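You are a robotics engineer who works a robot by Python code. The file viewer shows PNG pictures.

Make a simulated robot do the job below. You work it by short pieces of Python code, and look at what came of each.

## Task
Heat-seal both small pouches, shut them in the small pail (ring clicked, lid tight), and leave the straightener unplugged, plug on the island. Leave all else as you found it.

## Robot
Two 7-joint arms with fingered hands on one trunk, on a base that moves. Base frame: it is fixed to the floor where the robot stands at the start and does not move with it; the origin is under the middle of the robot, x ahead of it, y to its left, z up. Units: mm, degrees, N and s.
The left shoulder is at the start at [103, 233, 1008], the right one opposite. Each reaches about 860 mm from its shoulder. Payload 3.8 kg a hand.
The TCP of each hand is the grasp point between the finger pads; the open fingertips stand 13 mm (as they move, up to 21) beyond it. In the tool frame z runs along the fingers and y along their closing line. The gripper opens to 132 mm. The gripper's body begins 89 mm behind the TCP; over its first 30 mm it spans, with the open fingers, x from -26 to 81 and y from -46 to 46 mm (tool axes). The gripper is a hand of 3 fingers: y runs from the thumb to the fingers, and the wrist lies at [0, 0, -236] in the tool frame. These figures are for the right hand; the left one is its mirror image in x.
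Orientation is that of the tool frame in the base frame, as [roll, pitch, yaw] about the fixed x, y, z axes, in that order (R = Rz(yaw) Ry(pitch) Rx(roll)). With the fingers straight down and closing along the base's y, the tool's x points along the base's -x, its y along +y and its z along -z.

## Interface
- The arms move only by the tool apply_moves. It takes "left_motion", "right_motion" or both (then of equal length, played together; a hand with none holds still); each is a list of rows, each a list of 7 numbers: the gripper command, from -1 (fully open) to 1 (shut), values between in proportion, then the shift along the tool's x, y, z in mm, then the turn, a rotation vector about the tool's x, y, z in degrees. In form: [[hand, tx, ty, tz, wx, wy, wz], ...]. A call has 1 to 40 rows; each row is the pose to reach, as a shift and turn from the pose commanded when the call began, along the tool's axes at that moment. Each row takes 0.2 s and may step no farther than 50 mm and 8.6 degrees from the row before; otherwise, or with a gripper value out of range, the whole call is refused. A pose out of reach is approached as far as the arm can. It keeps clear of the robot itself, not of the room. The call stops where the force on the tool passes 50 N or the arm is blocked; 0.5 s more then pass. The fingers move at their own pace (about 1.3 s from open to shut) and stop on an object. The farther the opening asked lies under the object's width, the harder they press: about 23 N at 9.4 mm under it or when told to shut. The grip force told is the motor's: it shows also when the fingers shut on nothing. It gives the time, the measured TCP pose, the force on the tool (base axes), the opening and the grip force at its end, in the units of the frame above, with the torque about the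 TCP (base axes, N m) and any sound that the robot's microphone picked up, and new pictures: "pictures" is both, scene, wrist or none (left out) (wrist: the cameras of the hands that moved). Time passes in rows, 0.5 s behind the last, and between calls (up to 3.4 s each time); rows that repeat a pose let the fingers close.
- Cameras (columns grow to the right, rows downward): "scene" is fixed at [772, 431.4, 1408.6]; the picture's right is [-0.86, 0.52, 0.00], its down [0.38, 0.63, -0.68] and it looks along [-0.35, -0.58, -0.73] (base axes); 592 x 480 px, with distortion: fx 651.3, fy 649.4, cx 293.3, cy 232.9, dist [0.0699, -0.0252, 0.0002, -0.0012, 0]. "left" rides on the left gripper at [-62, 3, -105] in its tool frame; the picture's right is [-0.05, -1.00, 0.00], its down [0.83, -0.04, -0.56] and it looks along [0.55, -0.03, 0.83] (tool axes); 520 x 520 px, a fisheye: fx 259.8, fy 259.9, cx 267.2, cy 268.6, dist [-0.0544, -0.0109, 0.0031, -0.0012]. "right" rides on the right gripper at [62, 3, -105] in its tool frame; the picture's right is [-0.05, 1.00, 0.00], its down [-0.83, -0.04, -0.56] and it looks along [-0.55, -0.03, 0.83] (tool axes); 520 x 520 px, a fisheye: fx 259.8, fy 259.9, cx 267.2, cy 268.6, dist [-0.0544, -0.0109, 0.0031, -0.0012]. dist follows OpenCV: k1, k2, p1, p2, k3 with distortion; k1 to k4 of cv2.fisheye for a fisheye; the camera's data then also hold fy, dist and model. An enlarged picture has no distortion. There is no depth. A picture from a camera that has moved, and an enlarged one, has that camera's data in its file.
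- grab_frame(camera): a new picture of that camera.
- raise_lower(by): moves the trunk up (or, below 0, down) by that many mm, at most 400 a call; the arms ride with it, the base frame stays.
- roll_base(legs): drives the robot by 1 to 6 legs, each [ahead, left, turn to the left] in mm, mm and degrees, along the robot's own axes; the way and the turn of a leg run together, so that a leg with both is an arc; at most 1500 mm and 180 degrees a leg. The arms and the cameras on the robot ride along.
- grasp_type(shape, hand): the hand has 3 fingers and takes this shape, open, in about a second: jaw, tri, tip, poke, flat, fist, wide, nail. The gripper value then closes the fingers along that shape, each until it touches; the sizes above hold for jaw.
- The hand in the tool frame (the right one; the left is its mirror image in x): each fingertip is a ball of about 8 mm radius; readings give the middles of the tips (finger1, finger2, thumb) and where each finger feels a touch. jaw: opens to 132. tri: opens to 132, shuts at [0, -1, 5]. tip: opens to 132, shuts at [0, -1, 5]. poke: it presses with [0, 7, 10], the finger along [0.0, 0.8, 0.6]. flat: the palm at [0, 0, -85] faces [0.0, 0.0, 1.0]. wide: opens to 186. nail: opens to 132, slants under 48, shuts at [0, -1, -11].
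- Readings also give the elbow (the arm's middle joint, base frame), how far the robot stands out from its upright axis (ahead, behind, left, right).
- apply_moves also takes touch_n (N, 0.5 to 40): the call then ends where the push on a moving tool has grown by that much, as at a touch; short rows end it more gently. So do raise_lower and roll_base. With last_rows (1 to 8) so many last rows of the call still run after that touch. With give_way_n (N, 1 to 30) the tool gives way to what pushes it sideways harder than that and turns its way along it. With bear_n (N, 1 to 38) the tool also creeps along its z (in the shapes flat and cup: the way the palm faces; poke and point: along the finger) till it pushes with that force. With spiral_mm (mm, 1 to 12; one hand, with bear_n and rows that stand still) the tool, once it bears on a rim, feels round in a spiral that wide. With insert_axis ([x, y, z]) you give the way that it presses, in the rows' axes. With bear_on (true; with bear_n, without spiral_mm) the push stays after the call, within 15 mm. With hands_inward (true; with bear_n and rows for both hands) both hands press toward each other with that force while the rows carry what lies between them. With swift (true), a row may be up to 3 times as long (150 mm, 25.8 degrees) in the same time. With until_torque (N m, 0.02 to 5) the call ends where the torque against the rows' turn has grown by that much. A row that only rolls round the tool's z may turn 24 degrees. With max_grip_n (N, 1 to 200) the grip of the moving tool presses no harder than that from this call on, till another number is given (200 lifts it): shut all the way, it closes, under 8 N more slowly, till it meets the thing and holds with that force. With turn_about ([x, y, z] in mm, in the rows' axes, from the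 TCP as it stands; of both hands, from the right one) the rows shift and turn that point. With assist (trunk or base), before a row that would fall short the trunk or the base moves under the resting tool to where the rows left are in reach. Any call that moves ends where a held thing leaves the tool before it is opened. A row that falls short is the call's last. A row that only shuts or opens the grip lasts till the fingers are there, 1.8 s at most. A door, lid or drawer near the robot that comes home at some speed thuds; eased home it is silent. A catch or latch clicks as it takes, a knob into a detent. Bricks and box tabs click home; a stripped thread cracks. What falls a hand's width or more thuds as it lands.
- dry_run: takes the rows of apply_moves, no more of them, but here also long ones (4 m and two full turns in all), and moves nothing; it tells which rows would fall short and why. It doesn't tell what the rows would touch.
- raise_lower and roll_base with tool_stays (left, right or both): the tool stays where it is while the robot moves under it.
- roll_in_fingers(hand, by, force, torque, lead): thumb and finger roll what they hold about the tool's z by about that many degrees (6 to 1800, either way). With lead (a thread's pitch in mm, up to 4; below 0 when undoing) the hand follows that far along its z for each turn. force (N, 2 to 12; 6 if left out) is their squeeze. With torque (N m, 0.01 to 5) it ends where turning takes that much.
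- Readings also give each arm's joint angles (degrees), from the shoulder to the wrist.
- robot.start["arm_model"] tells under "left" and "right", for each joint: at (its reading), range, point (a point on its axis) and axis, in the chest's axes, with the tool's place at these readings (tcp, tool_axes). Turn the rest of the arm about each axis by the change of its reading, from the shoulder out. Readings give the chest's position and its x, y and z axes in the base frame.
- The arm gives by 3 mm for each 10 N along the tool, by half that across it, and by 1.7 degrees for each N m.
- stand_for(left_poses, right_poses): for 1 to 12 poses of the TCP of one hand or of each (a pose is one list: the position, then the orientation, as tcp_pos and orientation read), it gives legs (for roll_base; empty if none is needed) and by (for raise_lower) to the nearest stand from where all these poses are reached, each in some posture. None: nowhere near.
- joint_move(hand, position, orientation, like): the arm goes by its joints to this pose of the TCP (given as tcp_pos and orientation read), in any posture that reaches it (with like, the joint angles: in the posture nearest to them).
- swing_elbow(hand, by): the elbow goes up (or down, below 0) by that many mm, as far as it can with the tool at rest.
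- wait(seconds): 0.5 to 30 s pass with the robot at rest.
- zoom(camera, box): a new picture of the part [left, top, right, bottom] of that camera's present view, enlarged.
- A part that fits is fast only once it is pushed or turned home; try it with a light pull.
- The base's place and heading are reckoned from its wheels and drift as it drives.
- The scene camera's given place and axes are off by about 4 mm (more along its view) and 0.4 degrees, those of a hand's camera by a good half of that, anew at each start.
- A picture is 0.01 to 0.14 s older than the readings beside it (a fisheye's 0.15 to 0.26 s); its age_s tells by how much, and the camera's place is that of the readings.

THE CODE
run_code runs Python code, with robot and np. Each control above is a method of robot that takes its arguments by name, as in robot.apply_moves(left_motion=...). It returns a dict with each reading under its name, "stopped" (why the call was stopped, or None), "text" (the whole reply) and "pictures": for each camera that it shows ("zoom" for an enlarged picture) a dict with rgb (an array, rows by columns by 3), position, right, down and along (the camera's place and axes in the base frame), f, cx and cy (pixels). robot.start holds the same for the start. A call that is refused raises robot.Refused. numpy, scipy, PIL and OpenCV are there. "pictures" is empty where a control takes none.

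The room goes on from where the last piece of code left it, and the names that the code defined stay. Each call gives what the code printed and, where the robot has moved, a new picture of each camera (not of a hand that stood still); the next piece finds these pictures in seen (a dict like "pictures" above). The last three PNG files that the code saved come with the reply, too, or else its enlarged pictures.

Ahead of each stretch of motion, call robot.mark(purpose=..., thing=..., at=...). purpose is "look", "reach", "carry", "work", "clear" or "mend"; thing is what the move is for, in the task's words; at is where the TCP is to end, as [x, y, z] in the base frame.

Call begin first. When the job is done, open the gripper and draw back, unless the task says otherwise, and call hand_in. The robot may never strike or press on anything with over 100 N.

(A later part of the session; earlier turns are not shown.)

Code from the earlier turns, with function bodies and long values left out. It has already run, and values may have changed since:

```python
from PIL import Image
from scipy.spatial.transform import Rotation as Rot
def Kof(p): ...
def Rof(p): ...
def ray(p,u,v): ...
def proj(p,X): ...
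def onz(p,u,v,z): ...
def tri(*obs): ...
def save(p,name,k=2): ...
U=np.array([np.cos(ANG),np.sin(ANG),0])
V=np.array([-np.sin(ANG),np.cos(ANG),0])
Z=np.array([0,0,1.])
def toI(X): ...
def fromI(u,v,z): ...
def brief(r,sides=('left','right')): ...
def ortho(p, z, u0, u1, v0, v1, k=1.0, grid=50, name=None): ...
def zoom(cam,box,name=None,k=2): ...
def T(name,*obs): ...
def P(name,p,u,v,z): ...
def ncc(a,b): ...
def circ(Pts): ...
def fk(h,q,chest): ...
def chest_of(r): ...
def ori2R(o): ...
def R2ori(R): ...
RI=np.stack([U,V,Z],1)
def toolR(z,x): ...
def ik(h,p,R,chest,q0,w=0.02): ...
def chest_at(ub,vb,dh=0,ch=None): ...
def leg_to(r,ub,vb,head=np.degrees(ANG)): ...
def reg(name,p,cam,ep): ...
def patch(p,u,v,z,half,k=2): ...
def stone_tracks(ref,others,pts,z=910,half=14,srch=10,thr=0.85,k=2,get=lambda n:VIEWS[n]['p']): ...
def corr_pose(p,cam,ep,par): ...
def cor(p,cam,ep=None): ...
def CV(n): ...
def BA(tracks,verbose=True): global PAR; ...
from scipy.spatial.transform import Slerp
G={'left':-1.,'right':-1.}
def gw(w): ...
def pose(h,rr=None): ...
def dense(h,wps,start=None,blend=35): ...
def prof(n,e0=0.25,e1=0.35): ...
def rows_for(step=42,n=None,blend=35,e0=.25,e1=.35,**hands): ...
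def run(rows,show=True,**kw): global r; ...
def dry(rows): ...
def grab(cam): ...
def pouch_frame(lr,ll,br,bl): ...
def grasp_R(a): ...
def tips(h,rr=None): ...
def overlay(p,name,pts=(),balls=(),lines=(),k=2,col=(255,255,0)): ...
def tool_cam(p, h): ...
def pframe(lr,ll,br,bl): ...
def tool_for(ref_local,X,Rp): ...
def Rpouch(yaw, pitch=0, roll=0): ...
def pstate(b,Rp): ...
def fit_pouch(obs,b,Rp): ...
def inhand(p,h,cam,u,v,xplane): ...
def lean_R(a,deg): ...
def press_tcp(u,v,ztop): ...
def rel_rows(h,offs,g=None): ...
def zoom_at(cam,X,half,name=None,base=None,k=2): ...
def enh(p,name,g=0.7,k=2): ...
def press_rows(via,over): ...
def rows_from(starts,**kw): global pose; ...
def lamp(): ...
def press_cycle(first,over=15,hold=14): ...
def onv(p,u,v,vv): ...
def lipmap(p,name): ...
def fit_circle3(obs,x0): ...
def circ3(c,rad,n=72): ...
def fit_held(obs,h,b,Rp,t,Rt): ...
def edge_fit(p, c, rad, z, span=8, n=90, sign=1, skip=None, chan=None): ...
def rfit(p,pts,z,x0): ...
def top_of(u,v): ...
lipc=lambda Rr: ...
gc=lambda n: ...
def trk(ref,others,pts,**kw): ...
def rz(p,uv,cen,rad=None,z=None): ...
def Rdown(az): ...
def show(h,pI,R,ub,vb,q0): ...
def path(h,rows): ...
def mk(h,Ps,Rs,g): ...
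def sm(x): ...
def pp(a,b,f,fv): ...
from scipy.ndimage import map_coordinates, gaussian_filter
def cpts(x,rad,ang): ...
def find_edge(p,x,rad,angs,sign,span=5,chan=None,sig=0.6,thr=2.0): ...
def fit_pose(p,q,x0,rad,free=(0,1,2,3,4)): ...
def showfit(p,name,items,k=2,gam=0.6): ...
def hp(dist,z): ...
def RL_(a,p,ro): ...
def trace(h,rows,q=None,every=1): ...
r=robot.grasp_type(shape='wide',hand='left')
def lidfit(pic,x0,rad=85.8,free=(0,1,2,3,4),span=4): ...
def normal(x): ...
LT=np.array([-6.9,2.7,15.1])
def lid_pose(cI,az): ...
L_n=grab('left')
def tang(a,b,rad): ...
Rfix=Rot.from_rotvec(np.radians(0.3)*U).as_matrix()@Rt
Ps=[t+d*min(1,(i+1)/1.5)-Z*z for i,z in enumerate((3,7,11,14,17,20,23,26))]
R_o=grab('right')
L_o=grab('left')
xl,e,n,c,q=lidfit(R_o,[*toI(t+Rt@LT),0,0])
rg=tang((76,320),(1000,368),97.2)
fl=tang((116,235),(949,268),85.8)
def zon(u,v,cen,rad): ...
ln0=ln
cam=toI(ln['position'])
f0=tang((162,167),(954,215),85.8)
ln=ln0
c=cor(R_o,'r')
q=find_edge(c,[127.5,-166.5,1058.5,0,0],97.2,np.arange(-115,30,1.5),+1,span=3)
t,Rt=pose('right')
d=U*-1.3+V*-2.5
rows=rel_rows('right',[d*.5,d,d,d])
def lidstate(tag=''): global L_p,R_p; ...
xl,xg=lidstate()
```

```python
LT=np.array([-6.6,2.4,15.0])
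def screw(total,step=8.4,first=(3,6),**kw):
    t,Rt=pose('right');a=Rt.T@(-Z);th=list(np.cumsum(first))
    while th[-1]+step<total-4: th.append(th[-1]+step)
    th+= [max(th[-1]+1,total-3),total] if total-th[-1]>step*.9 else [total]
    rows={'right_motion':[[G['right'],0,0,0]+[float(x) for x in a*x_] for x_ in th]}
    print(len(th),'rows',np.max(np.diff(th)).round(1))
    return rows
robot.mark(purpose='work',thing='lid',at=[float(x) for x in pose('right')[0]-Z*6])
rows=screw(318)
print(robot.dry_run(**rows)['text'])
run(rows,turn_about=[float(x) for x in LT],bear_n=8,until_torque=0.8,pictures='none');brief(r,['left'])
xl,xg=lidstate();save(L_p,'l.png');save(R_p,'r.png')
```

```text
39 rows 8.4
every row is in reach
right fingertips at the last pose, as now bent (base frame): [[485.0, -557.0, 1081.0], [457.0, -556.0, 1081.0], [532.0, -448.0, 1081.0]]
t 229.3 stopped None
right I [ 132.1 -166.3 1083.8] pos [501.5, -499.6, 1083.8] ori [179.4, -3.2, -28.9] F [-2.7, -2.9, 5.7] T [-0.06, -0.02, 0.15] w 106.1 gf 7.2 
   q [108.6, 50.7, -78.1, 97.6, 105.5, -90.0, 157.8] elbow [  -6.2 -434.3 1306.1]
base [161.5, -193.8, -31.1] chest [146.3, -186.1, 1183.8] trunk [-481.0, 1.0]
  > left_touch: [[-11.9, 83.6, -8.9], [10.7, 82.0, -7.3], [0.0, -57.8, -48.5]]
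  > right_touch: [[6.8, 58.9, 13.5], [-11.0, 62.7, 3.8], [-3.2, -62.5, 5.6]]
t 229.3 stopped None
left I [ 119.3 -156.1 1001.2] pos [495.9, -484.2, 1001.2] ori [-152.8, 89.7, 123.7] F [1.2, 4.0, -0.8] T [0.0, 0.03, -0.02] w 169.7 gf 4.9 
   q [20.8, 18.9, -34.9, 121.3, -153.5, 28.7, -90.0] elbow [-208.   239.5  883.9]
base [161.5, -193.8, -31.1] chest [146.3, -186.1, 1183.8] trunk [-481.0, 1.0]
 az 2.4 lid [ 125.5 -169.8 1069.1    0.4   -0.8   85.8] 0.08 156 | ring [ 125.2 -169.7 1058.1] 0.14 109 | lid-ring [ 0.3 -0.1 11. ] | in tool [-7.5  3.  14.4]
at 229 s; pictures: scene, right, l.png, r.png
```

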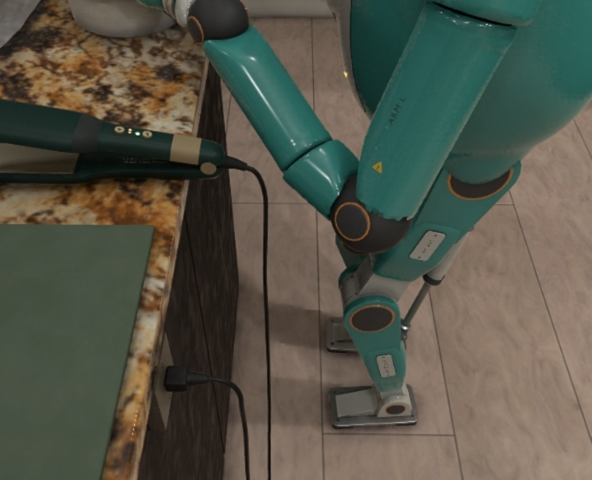

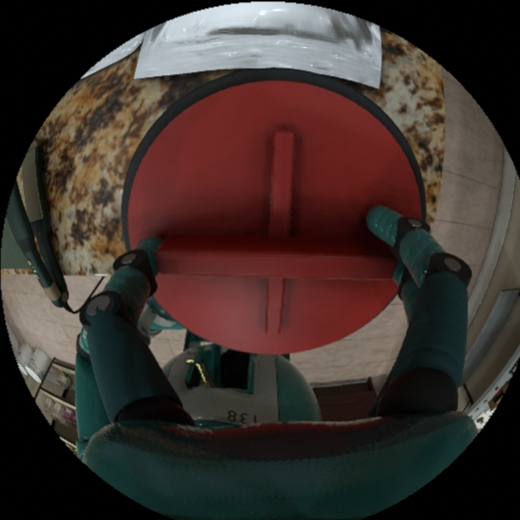

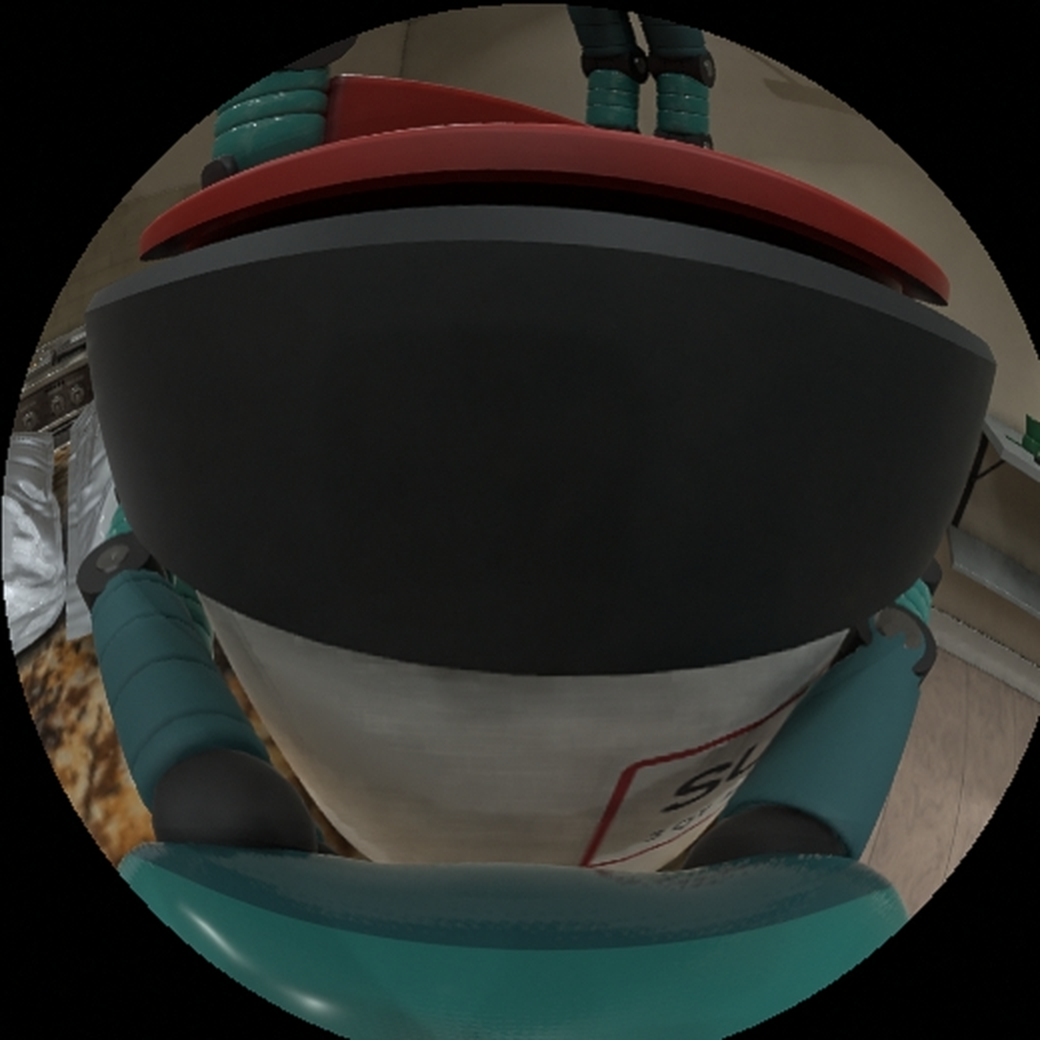

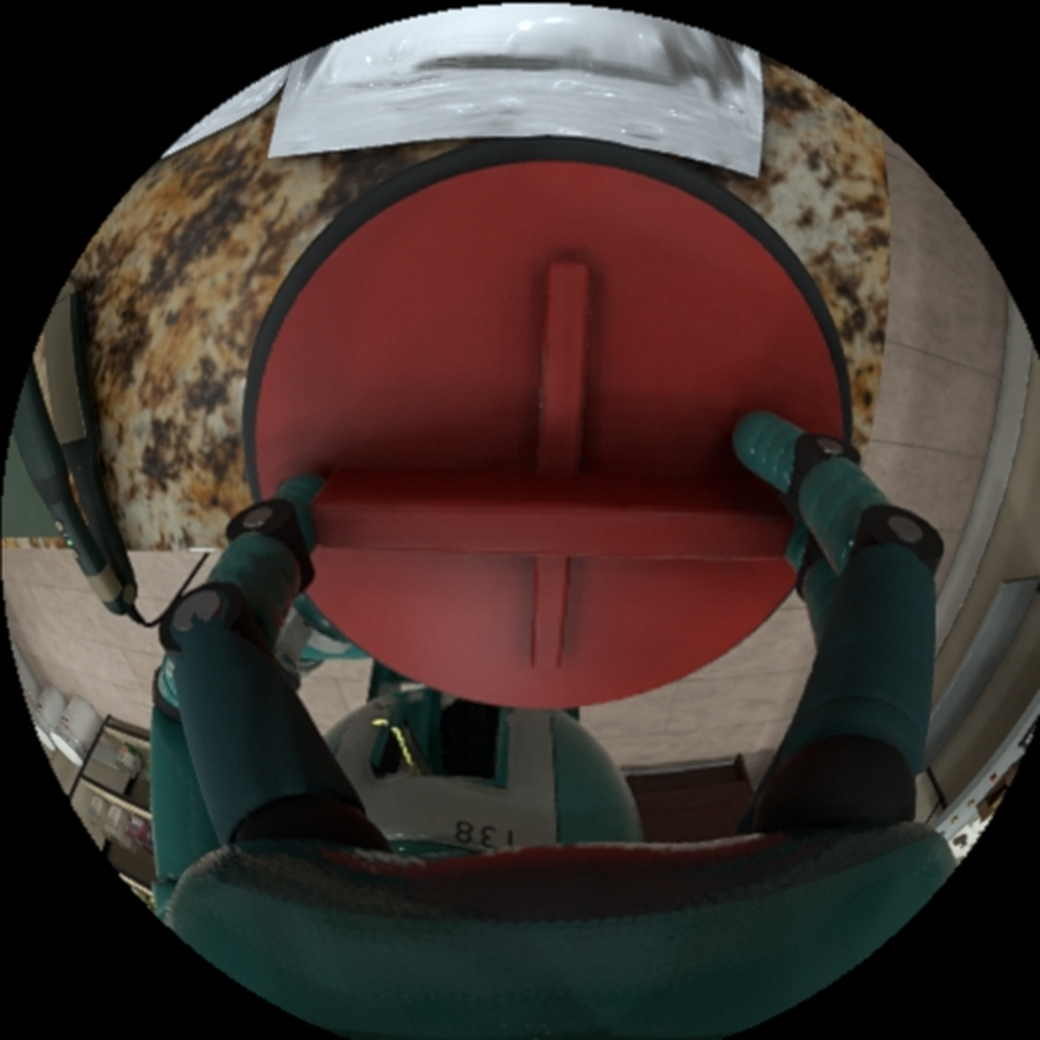

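```python
zl=zoom('left',(215,40,305,130),None);Image.fromarray(np.clip((zl['rgb']/255.)**0.5*255,0,255).astype('uint8')).resize((1040,1040),Image.LANCZOS).save('z1.png')
zl2=zoom('left',(420,110,500,190),None);Image.fromarray(np.clip((zl2['rgb']/255.)**0.5*255,0,255).astype('uint8')).resize((1040,1040),Image.LANCZOS).save('z2.png')
ln=cor(L_p,'l');cam=toI(ln['position']);rg=tang((86,318),(996,368),97.2);fl=tang((139,255),(949,298),85.8);print(rg,fl)
print('ring top',zon(510,205,rg[0],95),'flange under',zon(520,170,rg[0],85.8),'top',zon(520,123,rg[0],85.8))
```

```text
(array([ 127.5, -171.1]), np.float64(-53.36), np.float64(123.9)) (array([ 126.4, -169.3]), np.float64(-53.27), np.float64(121.8))
ring top 1063.7 flange under 1067.2 top 1071.2
at 229 s; pictures: z1.png, z2.png
```

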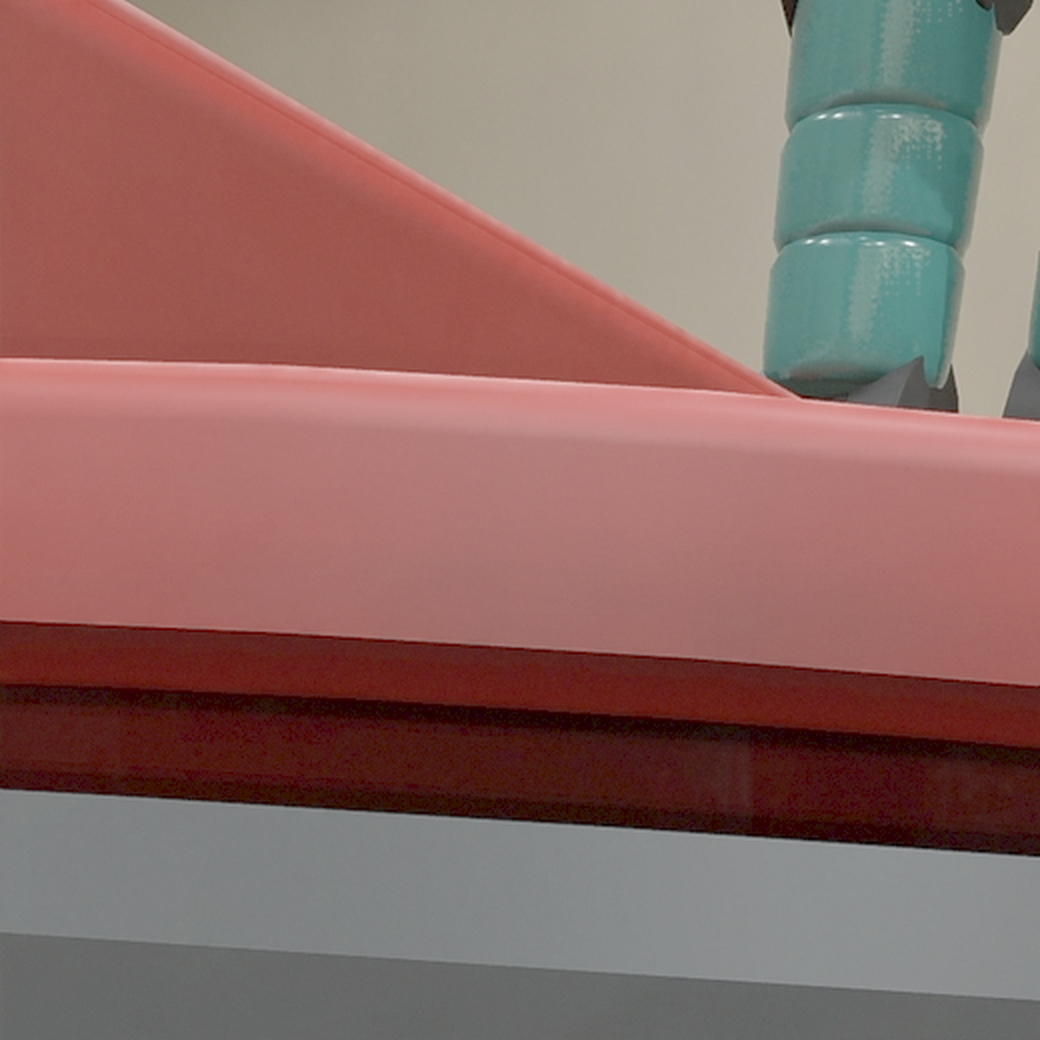

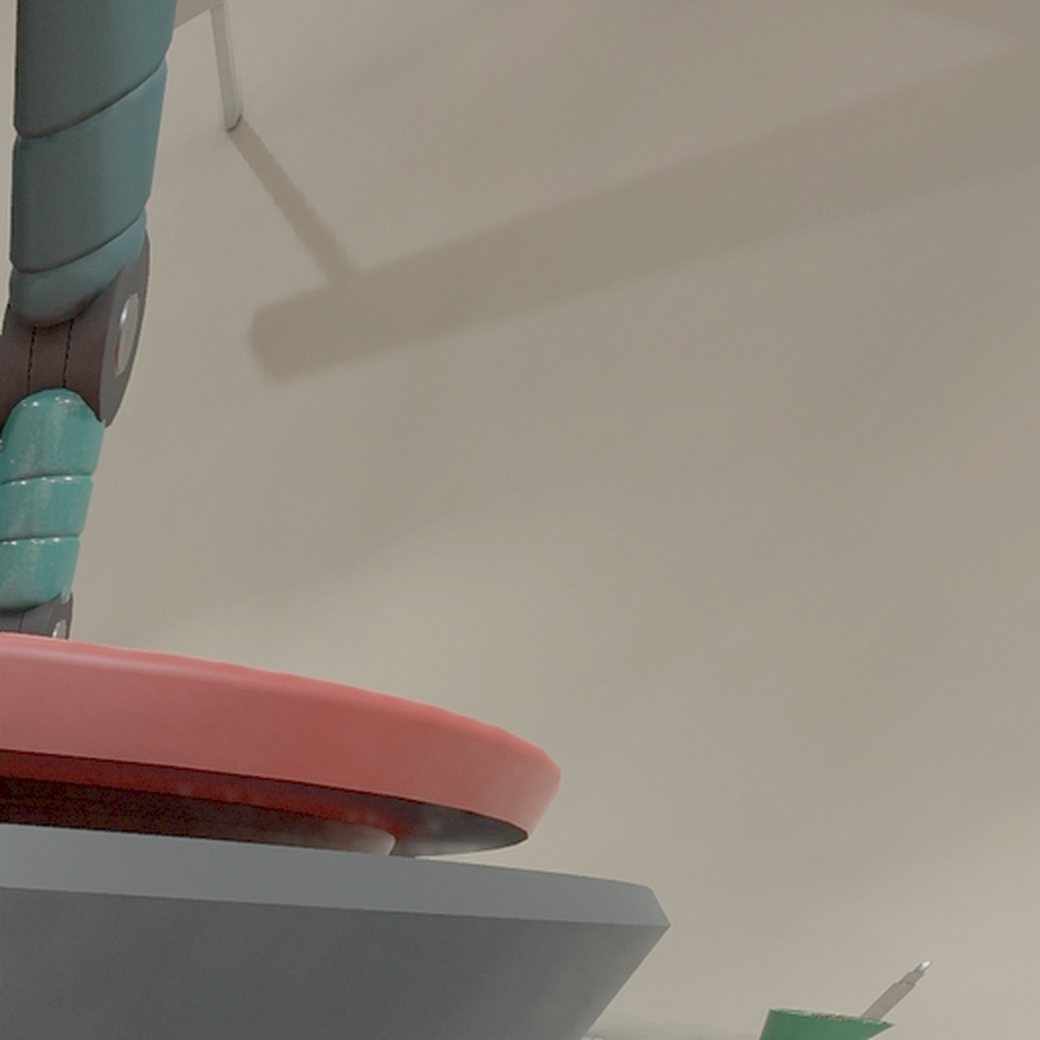

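```python
rows=screw(90);print(robot.dry_run(**rows)['text']);print([round(np.linalg.norm(x[4:])) for x in rows['right_motion']])
print([l for l in r['text'].splitlines() if 'allow' in l])
t,Rt=pose('right');ch=chest_of(r);q=np.array(r['right_joint angles'],float)
for th in range(10,80,10):
    R=Rot.from_rotvec(-Z*np.radians(th)).as_matrix()@Rt;q,e,a=ik('right',t,R,ch,q);print(th,np.round(q),round(e,1),round(a,1),np.round(toI(fk('right',q,ch)[2][3])))
rc=cor(R_p,'r')
c=np.array([toI(onz(rc,u/2-.25,v/2-.25,xl[2]+20)) for u,v in [(311,507),(315,548),(787,558),(793,516)]]);print(c,c.mean(0));bd=(c[2]+c[3]-c[0]-c[1]);print('bar az',np.degrees(np.arctan2(bd[1],bd[0])))
```

```text
12 rows 8.4
right hand would fall short: row 8, 9, 10, 11, 12 (row 8: joint 3, 5, 7 at its end (1 is at the shoulder); short by 1.0 mm and 8.0 degrees; another posture of the arm reaches the last pose; with assist the robot looks for a place from which the rows are in reach)
right fingertips at the last pose, as now bent (base frame): [[448.0, -483.0, 1076.0], [449.0, -456.0, 1077.0], [558.0, -531.0, 1075.0]]
[3, 9, 17, 26, 34, 43, 51, 59, 68, 76, 85, 90]
["right joints allow a turn about the tool's z of: [10.0, -330.0]"]
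10 [109.  50. -79.  97. 106. -90. 168.] 0.0 0.0 [  -8. -433. 1311.]
20 [ 125.   50. -102.   97.  118.  -76.  172.] 0.0 0.0 [ -33. -411. 1377.]
30 [ 140.   44. -123.   96.  134.  -64.  172.] 0.0 0.0 [ -62. -367. 1431.]
40 [ 148.   37. -137.   95.  148.  -58.  172.] 0.0 0.0 [ -83. -325. 1457.]
50 [ 153.   30. -146.   94.  161.  -55.  172.] 0.0 0.0 [ -99. -286. 1469.]
60 [ 151.   31. -147.   92.  164.  -57.  172.] 7.0 6.8 [ -91. -294. 1463.]
70 [ 149.   33. -147.   90.  164.  -58.  172.] 19.1 14.9 [ -85. -309. 1459.]
[[ 132.5 -110.3 1089.1]
 [ 121.1 -108.7 1089.1]
 [ 115.8 -229.9 1089.1]
 [ 128.3 -228.6 1089.1]] [ 124.4 -169.4 1089.1]
bar az -92.27519586994829
at 229 s; pictures: scene
```

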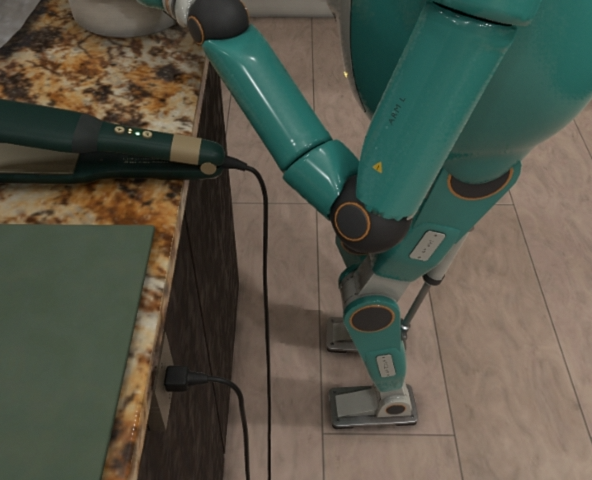

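```python
t,Rt=pose('right');tc=t-Z*1.7   # commanded pose lies a little under the measured one
LC=np.array([126.5,-169.5]);AZ=207.2
def tcp_for(az,z): return fromI(LC[0]+6*np.cos(np.radians(az)),LC[1]+6*np.sin(np.radians(az)),z)
pe=tcp_for(AZ,1114);g74=gw(74)
seq=[(t+Z*0.5,Rt,-1.),(t+Z*0.5,Rt,-1.),(t+Z*0.5,Rt,-1.),(t+Z*14,Rt,-1.),((t+pe)/2+Z*13,Slerp([0,1],Rot.from_matrix([Rt,Rdown(9)]))(1).as_matrix(),gw(125)),(pe,Rdown(17),gw(115))]
azs=np.linspace(17,AZ-10,9)[1:]
for i,az in enumerate(azs): seq.append((pe,Rdown(az),max(-1,min(g74,gw(110-8*i)))))
seq+=[(pe-Z*4,Rdown(AZ-3),g74),(pe-Z*8,Rdown(AZ),g74)]
rows={'right_motion':[[g]+[float(x) for x in Rt.T@(p-tc)]+[float(x) for x in np.degrees(Rot.from_matrix(Rt.T@R).as_rotvec())] for p,R,g in seq]}
print(np.round(rows['right_motion'],1))
robot.mark(purpose='reach',thing='lid',at=[float(x) for x in tcp_for(AZ,1085)])
dry(rows)
try:
    run(rows,pictures='none');brief(r,['left'])
    R_q=grab('right');c=cor(R_q,'r');t,Rt=pose('right')
    tp=tips('right');low=[x-Z*(t[2]-1085) for x in tp]
    overlay(c,'r.png',balls=[(x,7) for x in low],lines=[circ3((*LC,1069.5),85.8)])
except robot.Refused as e: print('refused',e)
```

```text
[[  -1.     0.1    0.    -2.2    0.     0.     0. ]
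 [  -1.     0.1    0.    -2.2    0.     0.     0. ]
 [  -1.     0.1    0.    -2.2    0.     0.     0. ]
 [  -1.     0.9    0.2  -15.7    0.     0.     0. ]
 [  -0.9   -3.9    3.   -30.     0.8   -3.2   -6.6]
 [  -0.7   -9.3    5.8  -32.4    1.    -3.1  -14.6]
 [  -0.7   -9.3    5.8  -32.4    1.6   -2.9  -37.1]
 [  -0.5   -9.3    5.8  -32.4    2.2   -2.6  -59.7]
 [  -0.4   -9.3    5.8  -32.4    2.8   -2.2  -82.2]
 [  -0.3   -9.3    5.8  -32.4    3.3   -1.7 -104.7]
 [  -0.2   -9.3    5.8  -32.4    3.9   -1.1 -127.2]
 [  -0.1   -9.3    5.8  -32.4    4.4   -0.3 -149.7]
 [  -0.1   -9.3    5.8  -32.4    4.9    0.6 -172.2]
 [  -0.1   -9.3    5.8  -32.4   -4.5   -1.5  165.1]
 [  -0.1   -9.6    5.7  -28.4   -4.3   -1.7  158.1]
 [  -0.1   -9.8    5.7  -24.4   -4.2   -1.8  155.1]]
16 rows: right hand would fall short: row 14, 15, 16 (row 14: joint 3, 5, 7 at its end (1 is at the shoulder); short by 1.0 mm and 113.0 degrees; another posture of the arm reaches the last pose; with assist the robot looks for a place from which the rows are in reach)
right fingertips at the last pose, as now bent (base frame): [[482.0, -443.0, 1098.0], [507.0, -432.0, 1100.0], [485.0, -563.0, 1100.0]]
t 233.1 stopped None
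right I [ 121.5 -172.7 1105.1] pos [489.2, -499.5, 1105.1] ori [179.9, -0.4, 175.4] F [1.0, -0.8, -0.5] T [0.03, -0.03, 0.02] w 73.9 gf 0.1 
   q [100.1, 48.2, -62.4, 95.5, 102.9, -102.9, -45.4] elbow [   3.2 -435.  1270.6]
base [161.5, -193.8, -31.1] chest [146.8, -186.1, 1183.9] trunk [-481.0, 1.0]
  > left_touch: [[-11.9, 82.1, -7.4], [10.6, 82.3, -6.6], [0.7, -58.0, -49.7]]
t 233.1 stopped None
left I [ 117.7 -155.2 1002.2] pos [495.0, -482.6, 1002.2] ori [-153.0, 89.7, 123.5] F [0.5, 1.5, 0.6] T [-0.03, 0.0, 0.03] w 169.2 gf 4.7 
   q [20.8, 18.7, -35.0, 121.2, -153.7, 28.8, -90.0] elbow [-205.8  238.9  882.6]
base [161.5, -193.8, -31.1] chest [146.8, -186.1, 1183.9] trunk [-481.0, 1.0]
at 233 s; pictures: scene, right, r.png
```

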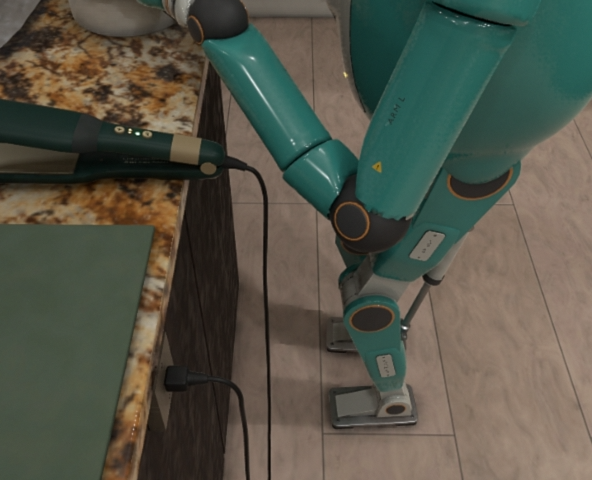

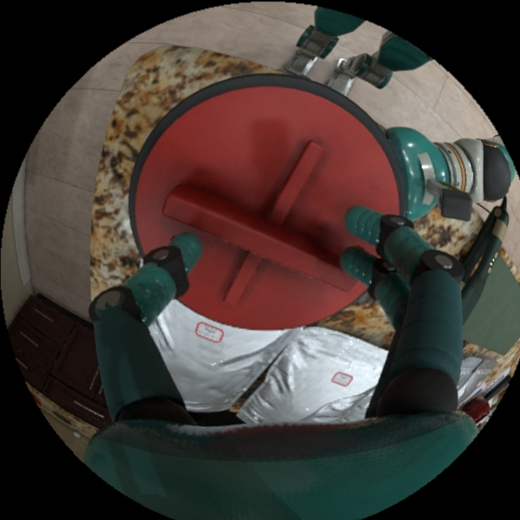

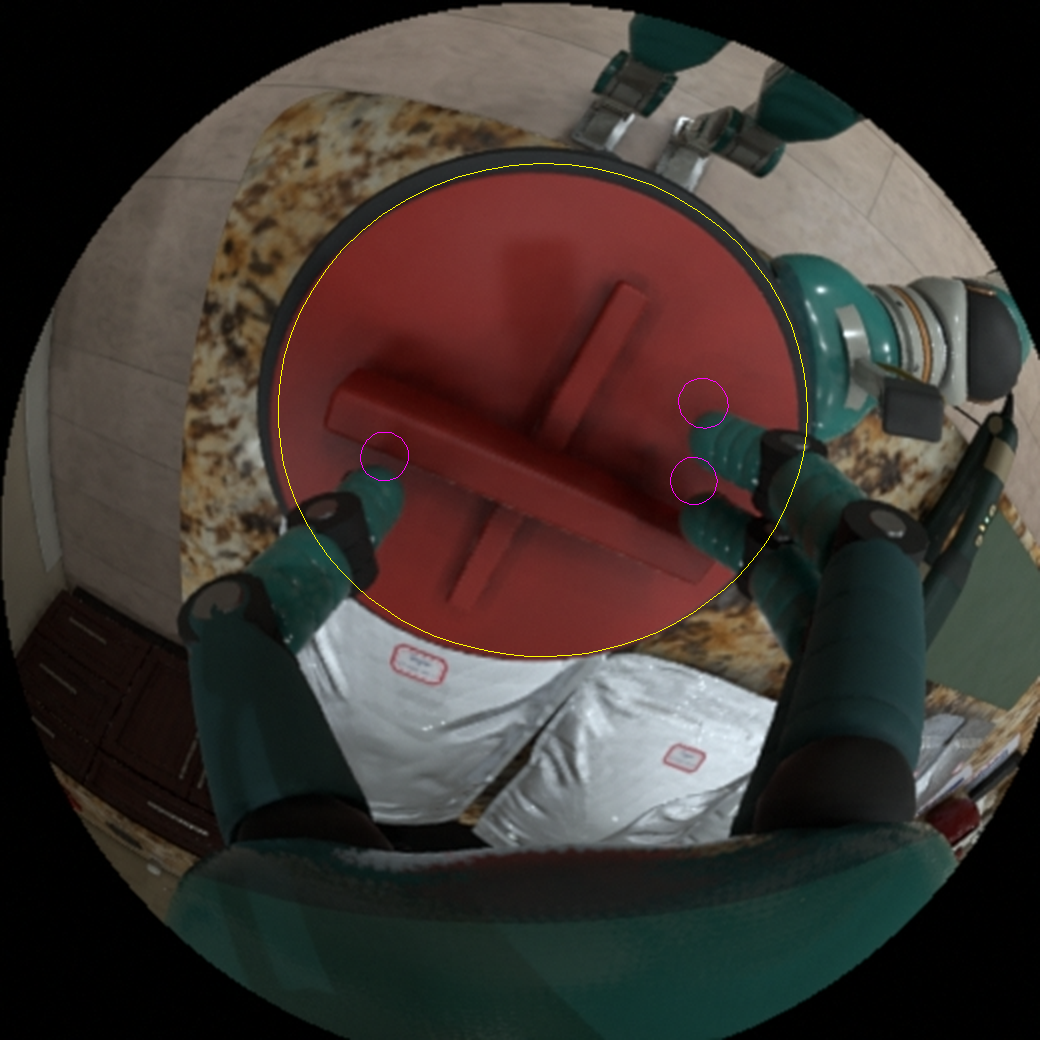

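```python
t,Rt=pose('right');xl,e,n,c,q=lidfit(R_q,[128,-171,1069.5,0,0],span=5);print('lid',xl,e,n);cT=Rt.T@(fromI(*xl[:3])-t);print('centre in tool',cT)
E=np.array([Rt.T@(onz(c,u/2-.25,v/2-.25,xl[2]+20)-t) for u,v in [(325,425),(500,503),(700,585)]]);print(E)
b=E[2,:2]-E[0,:2];b/=np.linalg.norm(b);nb=np.array([b[1],-b[0]]);print('bar angle',np.degrees(np.arctan2(-b[0],b[1])),'edge offset from centre',(E[:,:2]-cT[:2])@nb)
for f in r['right_fingertips']: print(f,'dist from bar axis',round((np.array(f[:2])-cT[:2])@nb,1),'along',round((np.array(f[:2])-cT[:2])@b,1))
```

```text
lid [ 130.7 -171.2 1070.    -0.6    0.7   85.8] 0.02 148
centre in tool [-9.1 -2.9 35. ]
[[ 14.7 -57.   15.1]
 [-12.  -12.3  15. ]
 [-43.8  46.9  14.9]]
bar angle 29.377687210487277 edge offset from centre [-5.8 -7.1 -5.8]
[11.8, 44.6, 4.9] dist from bar axis 41.5 along 31.1
[-12.5, 43.8, 5.1] dist from bar axis 19.9 along 42.4
[0.1, -45.3, 4.9] dist from bar axis -12.8 along -41.5
at 233 s; pictures: none, as the robot has not moved
```

```python
t,Rt=pose('right');d=Rt@np.array([-2.7,-2.5,0]);dz=t[2]-1085
run(rel_rows('right',[d*.7-Z*dz*.2,d-Z*dz*.55,d-Z*dz*.85,d-Z*dz]),pictures='none')
if abs(r['right_contact_force'][2])<8:
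    robot.mark(purpose='work',thing='lid',at=[float(x) for x in pose('right')[0]-Z*4])
    t,Rt=pose('right');a=Rt.T@(-Z);th=[3,8]
    while th[-1]<165: th.append(th[-1]+8.4)
    th.append(th[-1]+6)
    while len(th)<40: th.append(th[-1]+3.6)
    print(np.round(th))
    rows={'right_motion':[[G['right'],0,0,0]+[float(x) for x in a*x_] for x_ in th]}
    q7a=r['right_joint angles'][6]
    run(rows,turn_about=[-6.2,-0.3,14.],bear_n=12,until_torque=0.55,pictures='none');brief(r,['left']);print(r['right_fingertips'])
    LT=np.array([-6.5,0,14.5]);xl,xg=lidstate();save(L_p,'l.png');save(R_p,'r.png')
```

```text
t 234.3 stopped None
right I [ 125.4 -173.5 1084.5] pos [492.1, -502.3, 1084.5] ori [179.8, -0.4, 175.3] F [0.1, 0.2, 2.9] T [0.08, 0.0, -0.01] w 73.8 gf 0.1 
   q [98.1, 48.1, -63.1, 96.2, 101.1, -101.3, -45.6] elbow [   1.9 -436.5 1257.1]
base [161.5, -193.8, -31.1] chest [146.7, -186.1, 1184.0] trunk [-481.0, 1.0]
  > left_touch: [[-12.1, 81.7, -7.3], [11.1, 81.6, -7.7], [0.4, -58.0, -49.3]]
  > right_touch: [[8.8, 46.3, 15.0], [-13.5, 46.2, 14.7], -]
[  3.   8.  16.  25.  33.  42.  50.  58.  67.  75.  84.  92. 100. 109. 117. 126. 134. 142. 151. 159. 168. 174. 177. 181. 184. 188. 192. 195. 199. 202. 206.
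 210. 213. 217. 220. 224. 228. 231. 235. 238.]
t 242.0 stopped stopped in row 34 (right hand): the torque grew by the amount asked; the commanded pose is now the measured one
right I [ 135.6 -172.2 1082.2] pos [501.5, -506.5, 1082.2] ori [179.1, -0.3, -35.9] F [-1.9, -0.8, 0.3] T [0.03, 0.03, 0.2] w 74.2 gf 0.1 
   q [104.1, 49.2, -72.4, 94.5, 104.3, -95.7, 163.3] elbow [   1.9 -433.1 1286.4]
base [161.6, -193.8, -31.1] chest [146.8, -186.5, 1183.7] trunk [-481.0, 1.0]
  > left_touch: [[-11.6, 82.4, -7.4], [11.4, 81.6, -5.4], [-0.1, -57.3, -48.2]]
  > right_touch: [-, [-17.4, 39.6, 5.6], [6.9, -44.4, 3.3]]
t 242.0 stopped stopped in row 34 (right hand): the torque grew by the amount asked; the commanded pose is now the measured one
left I [ 117.7 -155.  1001.7] pos [495.1, -482.4, 1001.7] ori [-162.3, 89.6, 114.2] F [1.1, 2.7, 0.5] T [-0.03, 0.04, -0.09] w 167.6 gf 5.2 
   q [21.1, 19.1, -34.9, 121.2, -153.3, 28.7, -90.0] elbow [-207.9  238.9  883.7]
base [161.6, -193.8, -31.1] chest [146.8, -186.5, 1183.7] trunk [-481.0, 1.0]
[[12.6, 44.7, 5.1], [-12.1, 41.3, 5.8], [-0.3, -47.3, 4.0]]
 az -4.6 lid [ 127.  -171.7 1066.9    0.2   -0.8   85.8] 0.02 150 | ring [ 126.6 -171.6 1058.9] 0.2 106 | lid-ring [ 0.3 -0.2  8. ] | in tool [-8.8 -0.1 15.2]
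at 242 s; pictures: scene, right, left, l.png, r.png
```

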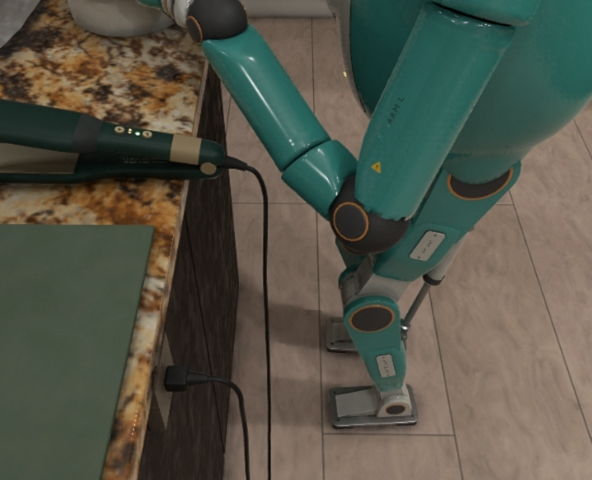

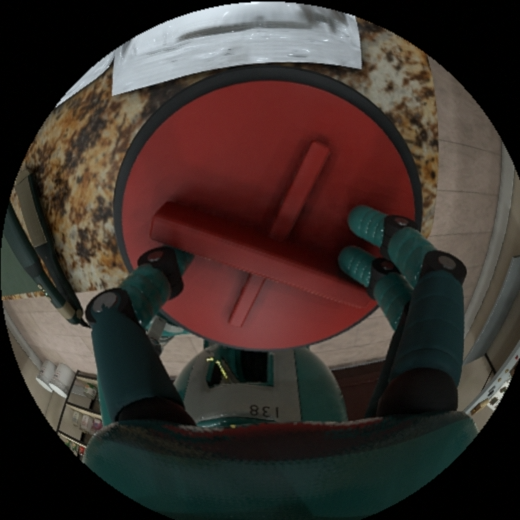

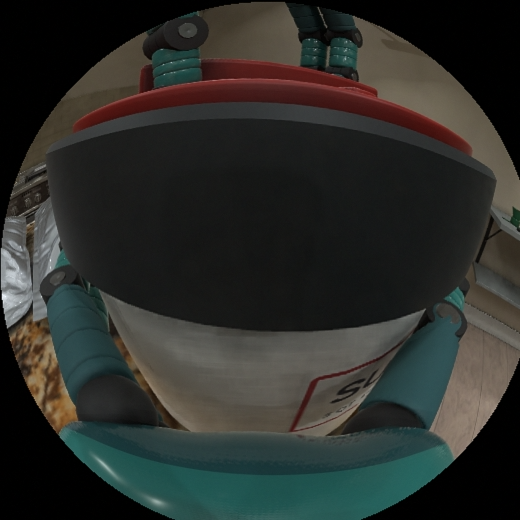

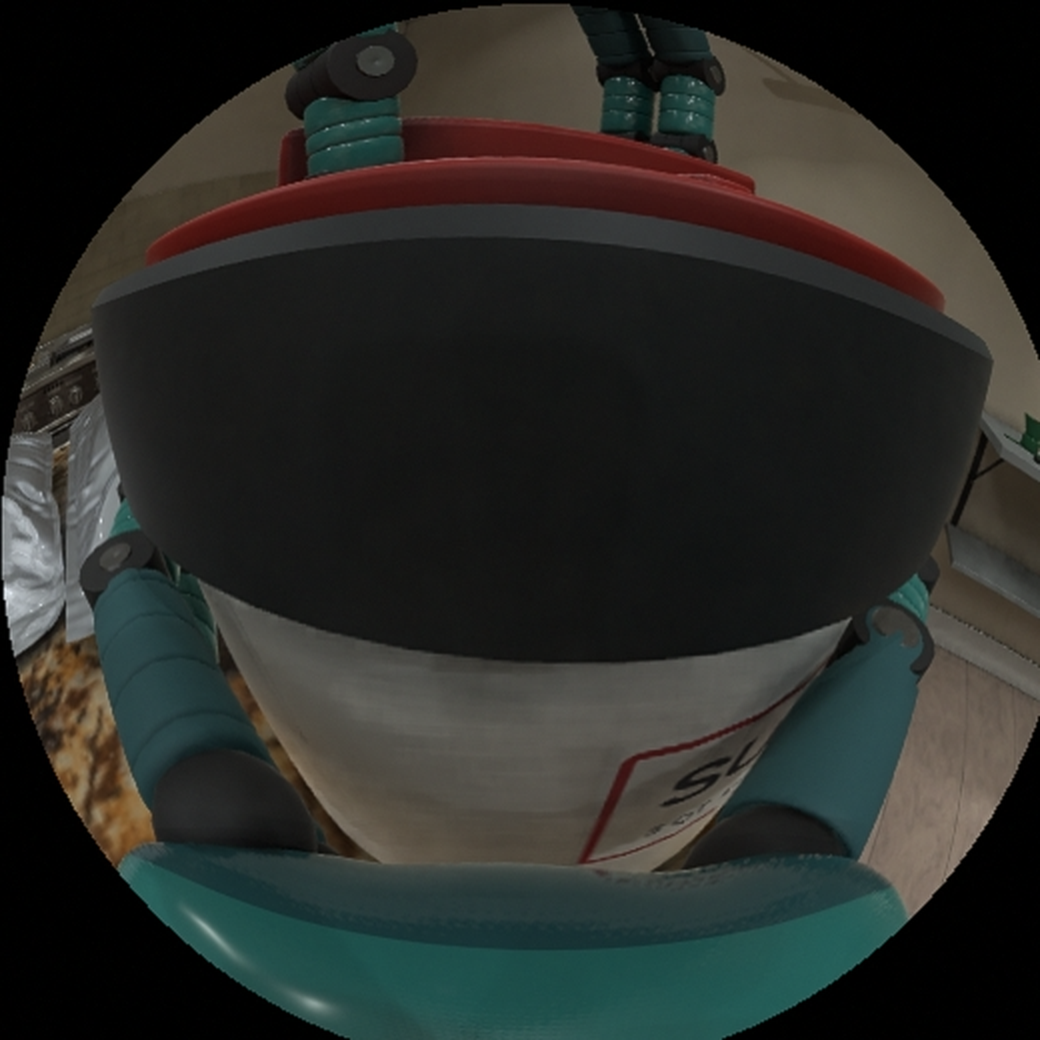

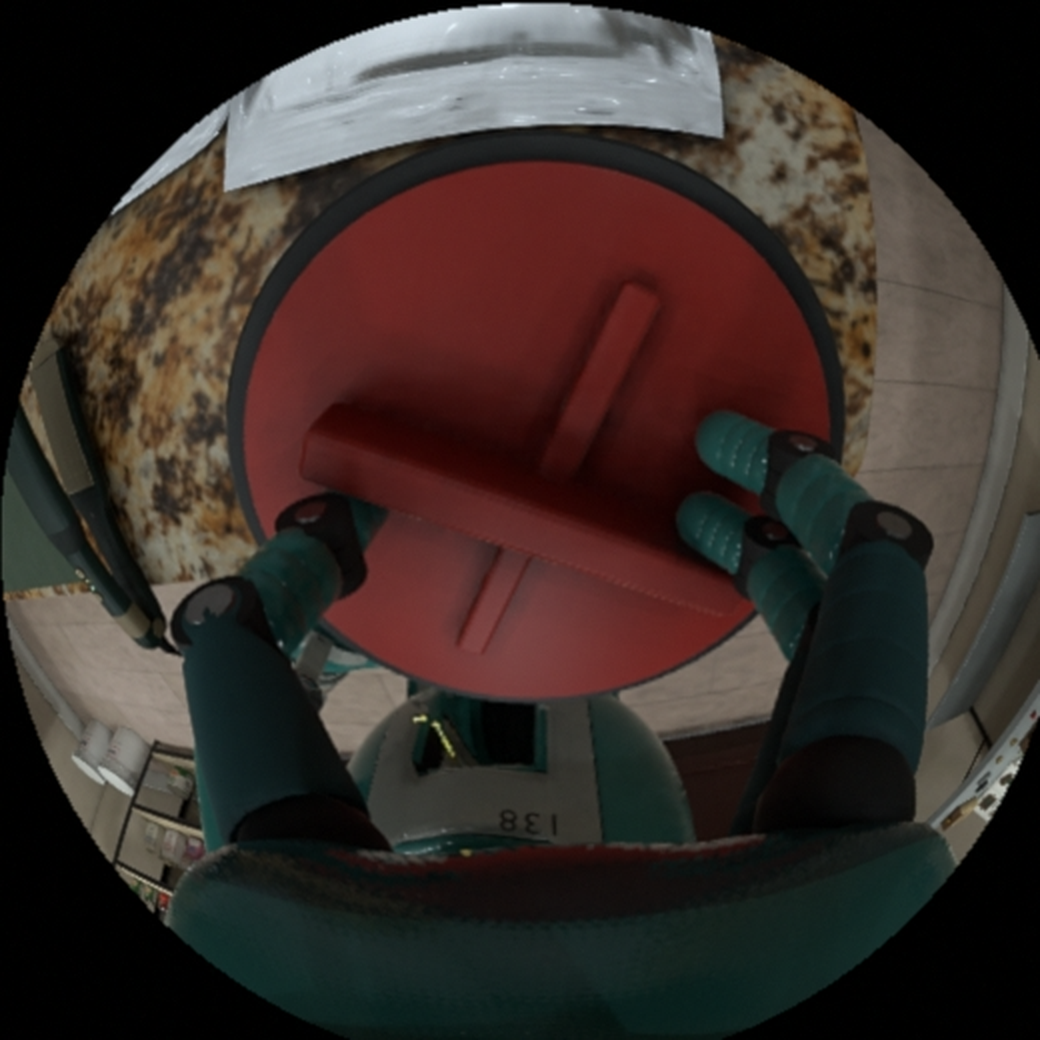

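```python
def bar_az(pic,zl):
    c=cor(pic,'r');g=gaussian_filter(pic['rgb'].astype(float)[...,0],0.6);best=[]
    t=toI(c['position'])
    for az in np.arange(-180,0,0.25):
        a=np.radians(az);b=np.array([np.cos(a),np.sin(a)]);n=np.array([-b[1],b[0]])
        if n@(t[:2]-zl[:2])<0:n=-n
        s=np.r_[np.linspace(-55,-10,20),np.linspace(10,35,12)];sc=0
        for off in np.arange(3,10,.5):
            def val(o):
                q=proj(c,[fromI(*(zl[:2]+b*k+n*o),zl[2]+20) for k in s]);return map_coordinates(g,[q[:,1],q[:,0]],order=1).mean()
            sc=max(sc,val(off-.8)-val(off+.8))
        best.append((sc,az))
    return max(best)
R_t0=R_p;L_t0=L_p;x_t0=xl.copy()
t,Rt=pose('right');a=Rt.T@(-Z)
rows={'right_motion':[[G['right'],0,0,0]+[float(x) for x in a*x_] for x_ in [0,0]+list(np.arange(1.5,22,1.5))]}
run(rows,turn_about=[-7.,-0.3,14.],bear_n=15,until_torque=0.9,pictures='none');brief(r,['left']);print(r['right_fingertips'])
xl,xg=lidstate();save(L_p,'l.png');save(R_p,'r.png')
print(bar_az(R_t0,x_t0),bar_az(R_p,xl))
```

```text
t 247.3 stopped None
right I [ 134.  -174.4 1080.6] pos [499.0, -507.5, 1080.6] ori [179.5, -0.4, -55.5] F [-2.9, -1.6, 15.6] T [0.12, 0.06, 0.92] w 74.6 gf 0.0 
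   q [129.9, 48.8, -110.6, 94.5, 126.2, -72.4, 171.7] elbow [ -37.8 -402.6 1392.8]
base [161.5, -193.8, -31.1] chest [147.8, -186.6, 1184.0] trunk [-481.0, 1.0]
  > left_touch: [[-12.3, 81.0, -0.3], [11.1, 79.3, -1.7], [-0.6, -76.0, -29.8]]
  > right_touch: [-, [-14.3, 45.7, 9.2], [2.1, -47.1, 7.8]]
t 247.3 stopped None
left I [ 117.1 -154.2 1001.1] pos [495.0, -481.4, 1001.1] ori [-155.1, 89.8, 121.2] F [1.4, 3.1, -0.2] T [-0.01, 0.03, -0.23] w 165.7 gf 5.2 
   q [21.2, 19.3, -35.0, 121.0, -153.0, 28.4, -90.0] elbow [-203.9  238.9  887.7]
base [161.5, -193.8, -31.1] chest [147.8, -186.6, 1184.0] trunk [-481.0, 1.0]
[[12.6, 44.7, 5.1], [-12.0, 46.6, 5.0], [0.0, -46.6, 3.2]]
 az -24.2 lid [ 126.1 -172.3 1066.8   -0.1   -0.4   85.8] 0.02 152 | ring [ 125.6 -172.  1059. ] 0.16 108 | lid-ring [ 0.6 -0.3  7.9] | in tool [-8.1  1.2 13.7]
(np.float64(20.89319515061584), np.float64(-30.0)) (np.float64(22.28369925714533), np.float64(-47.0))
at 247 s; pictures: scene, right, left, l.png, r.png
```

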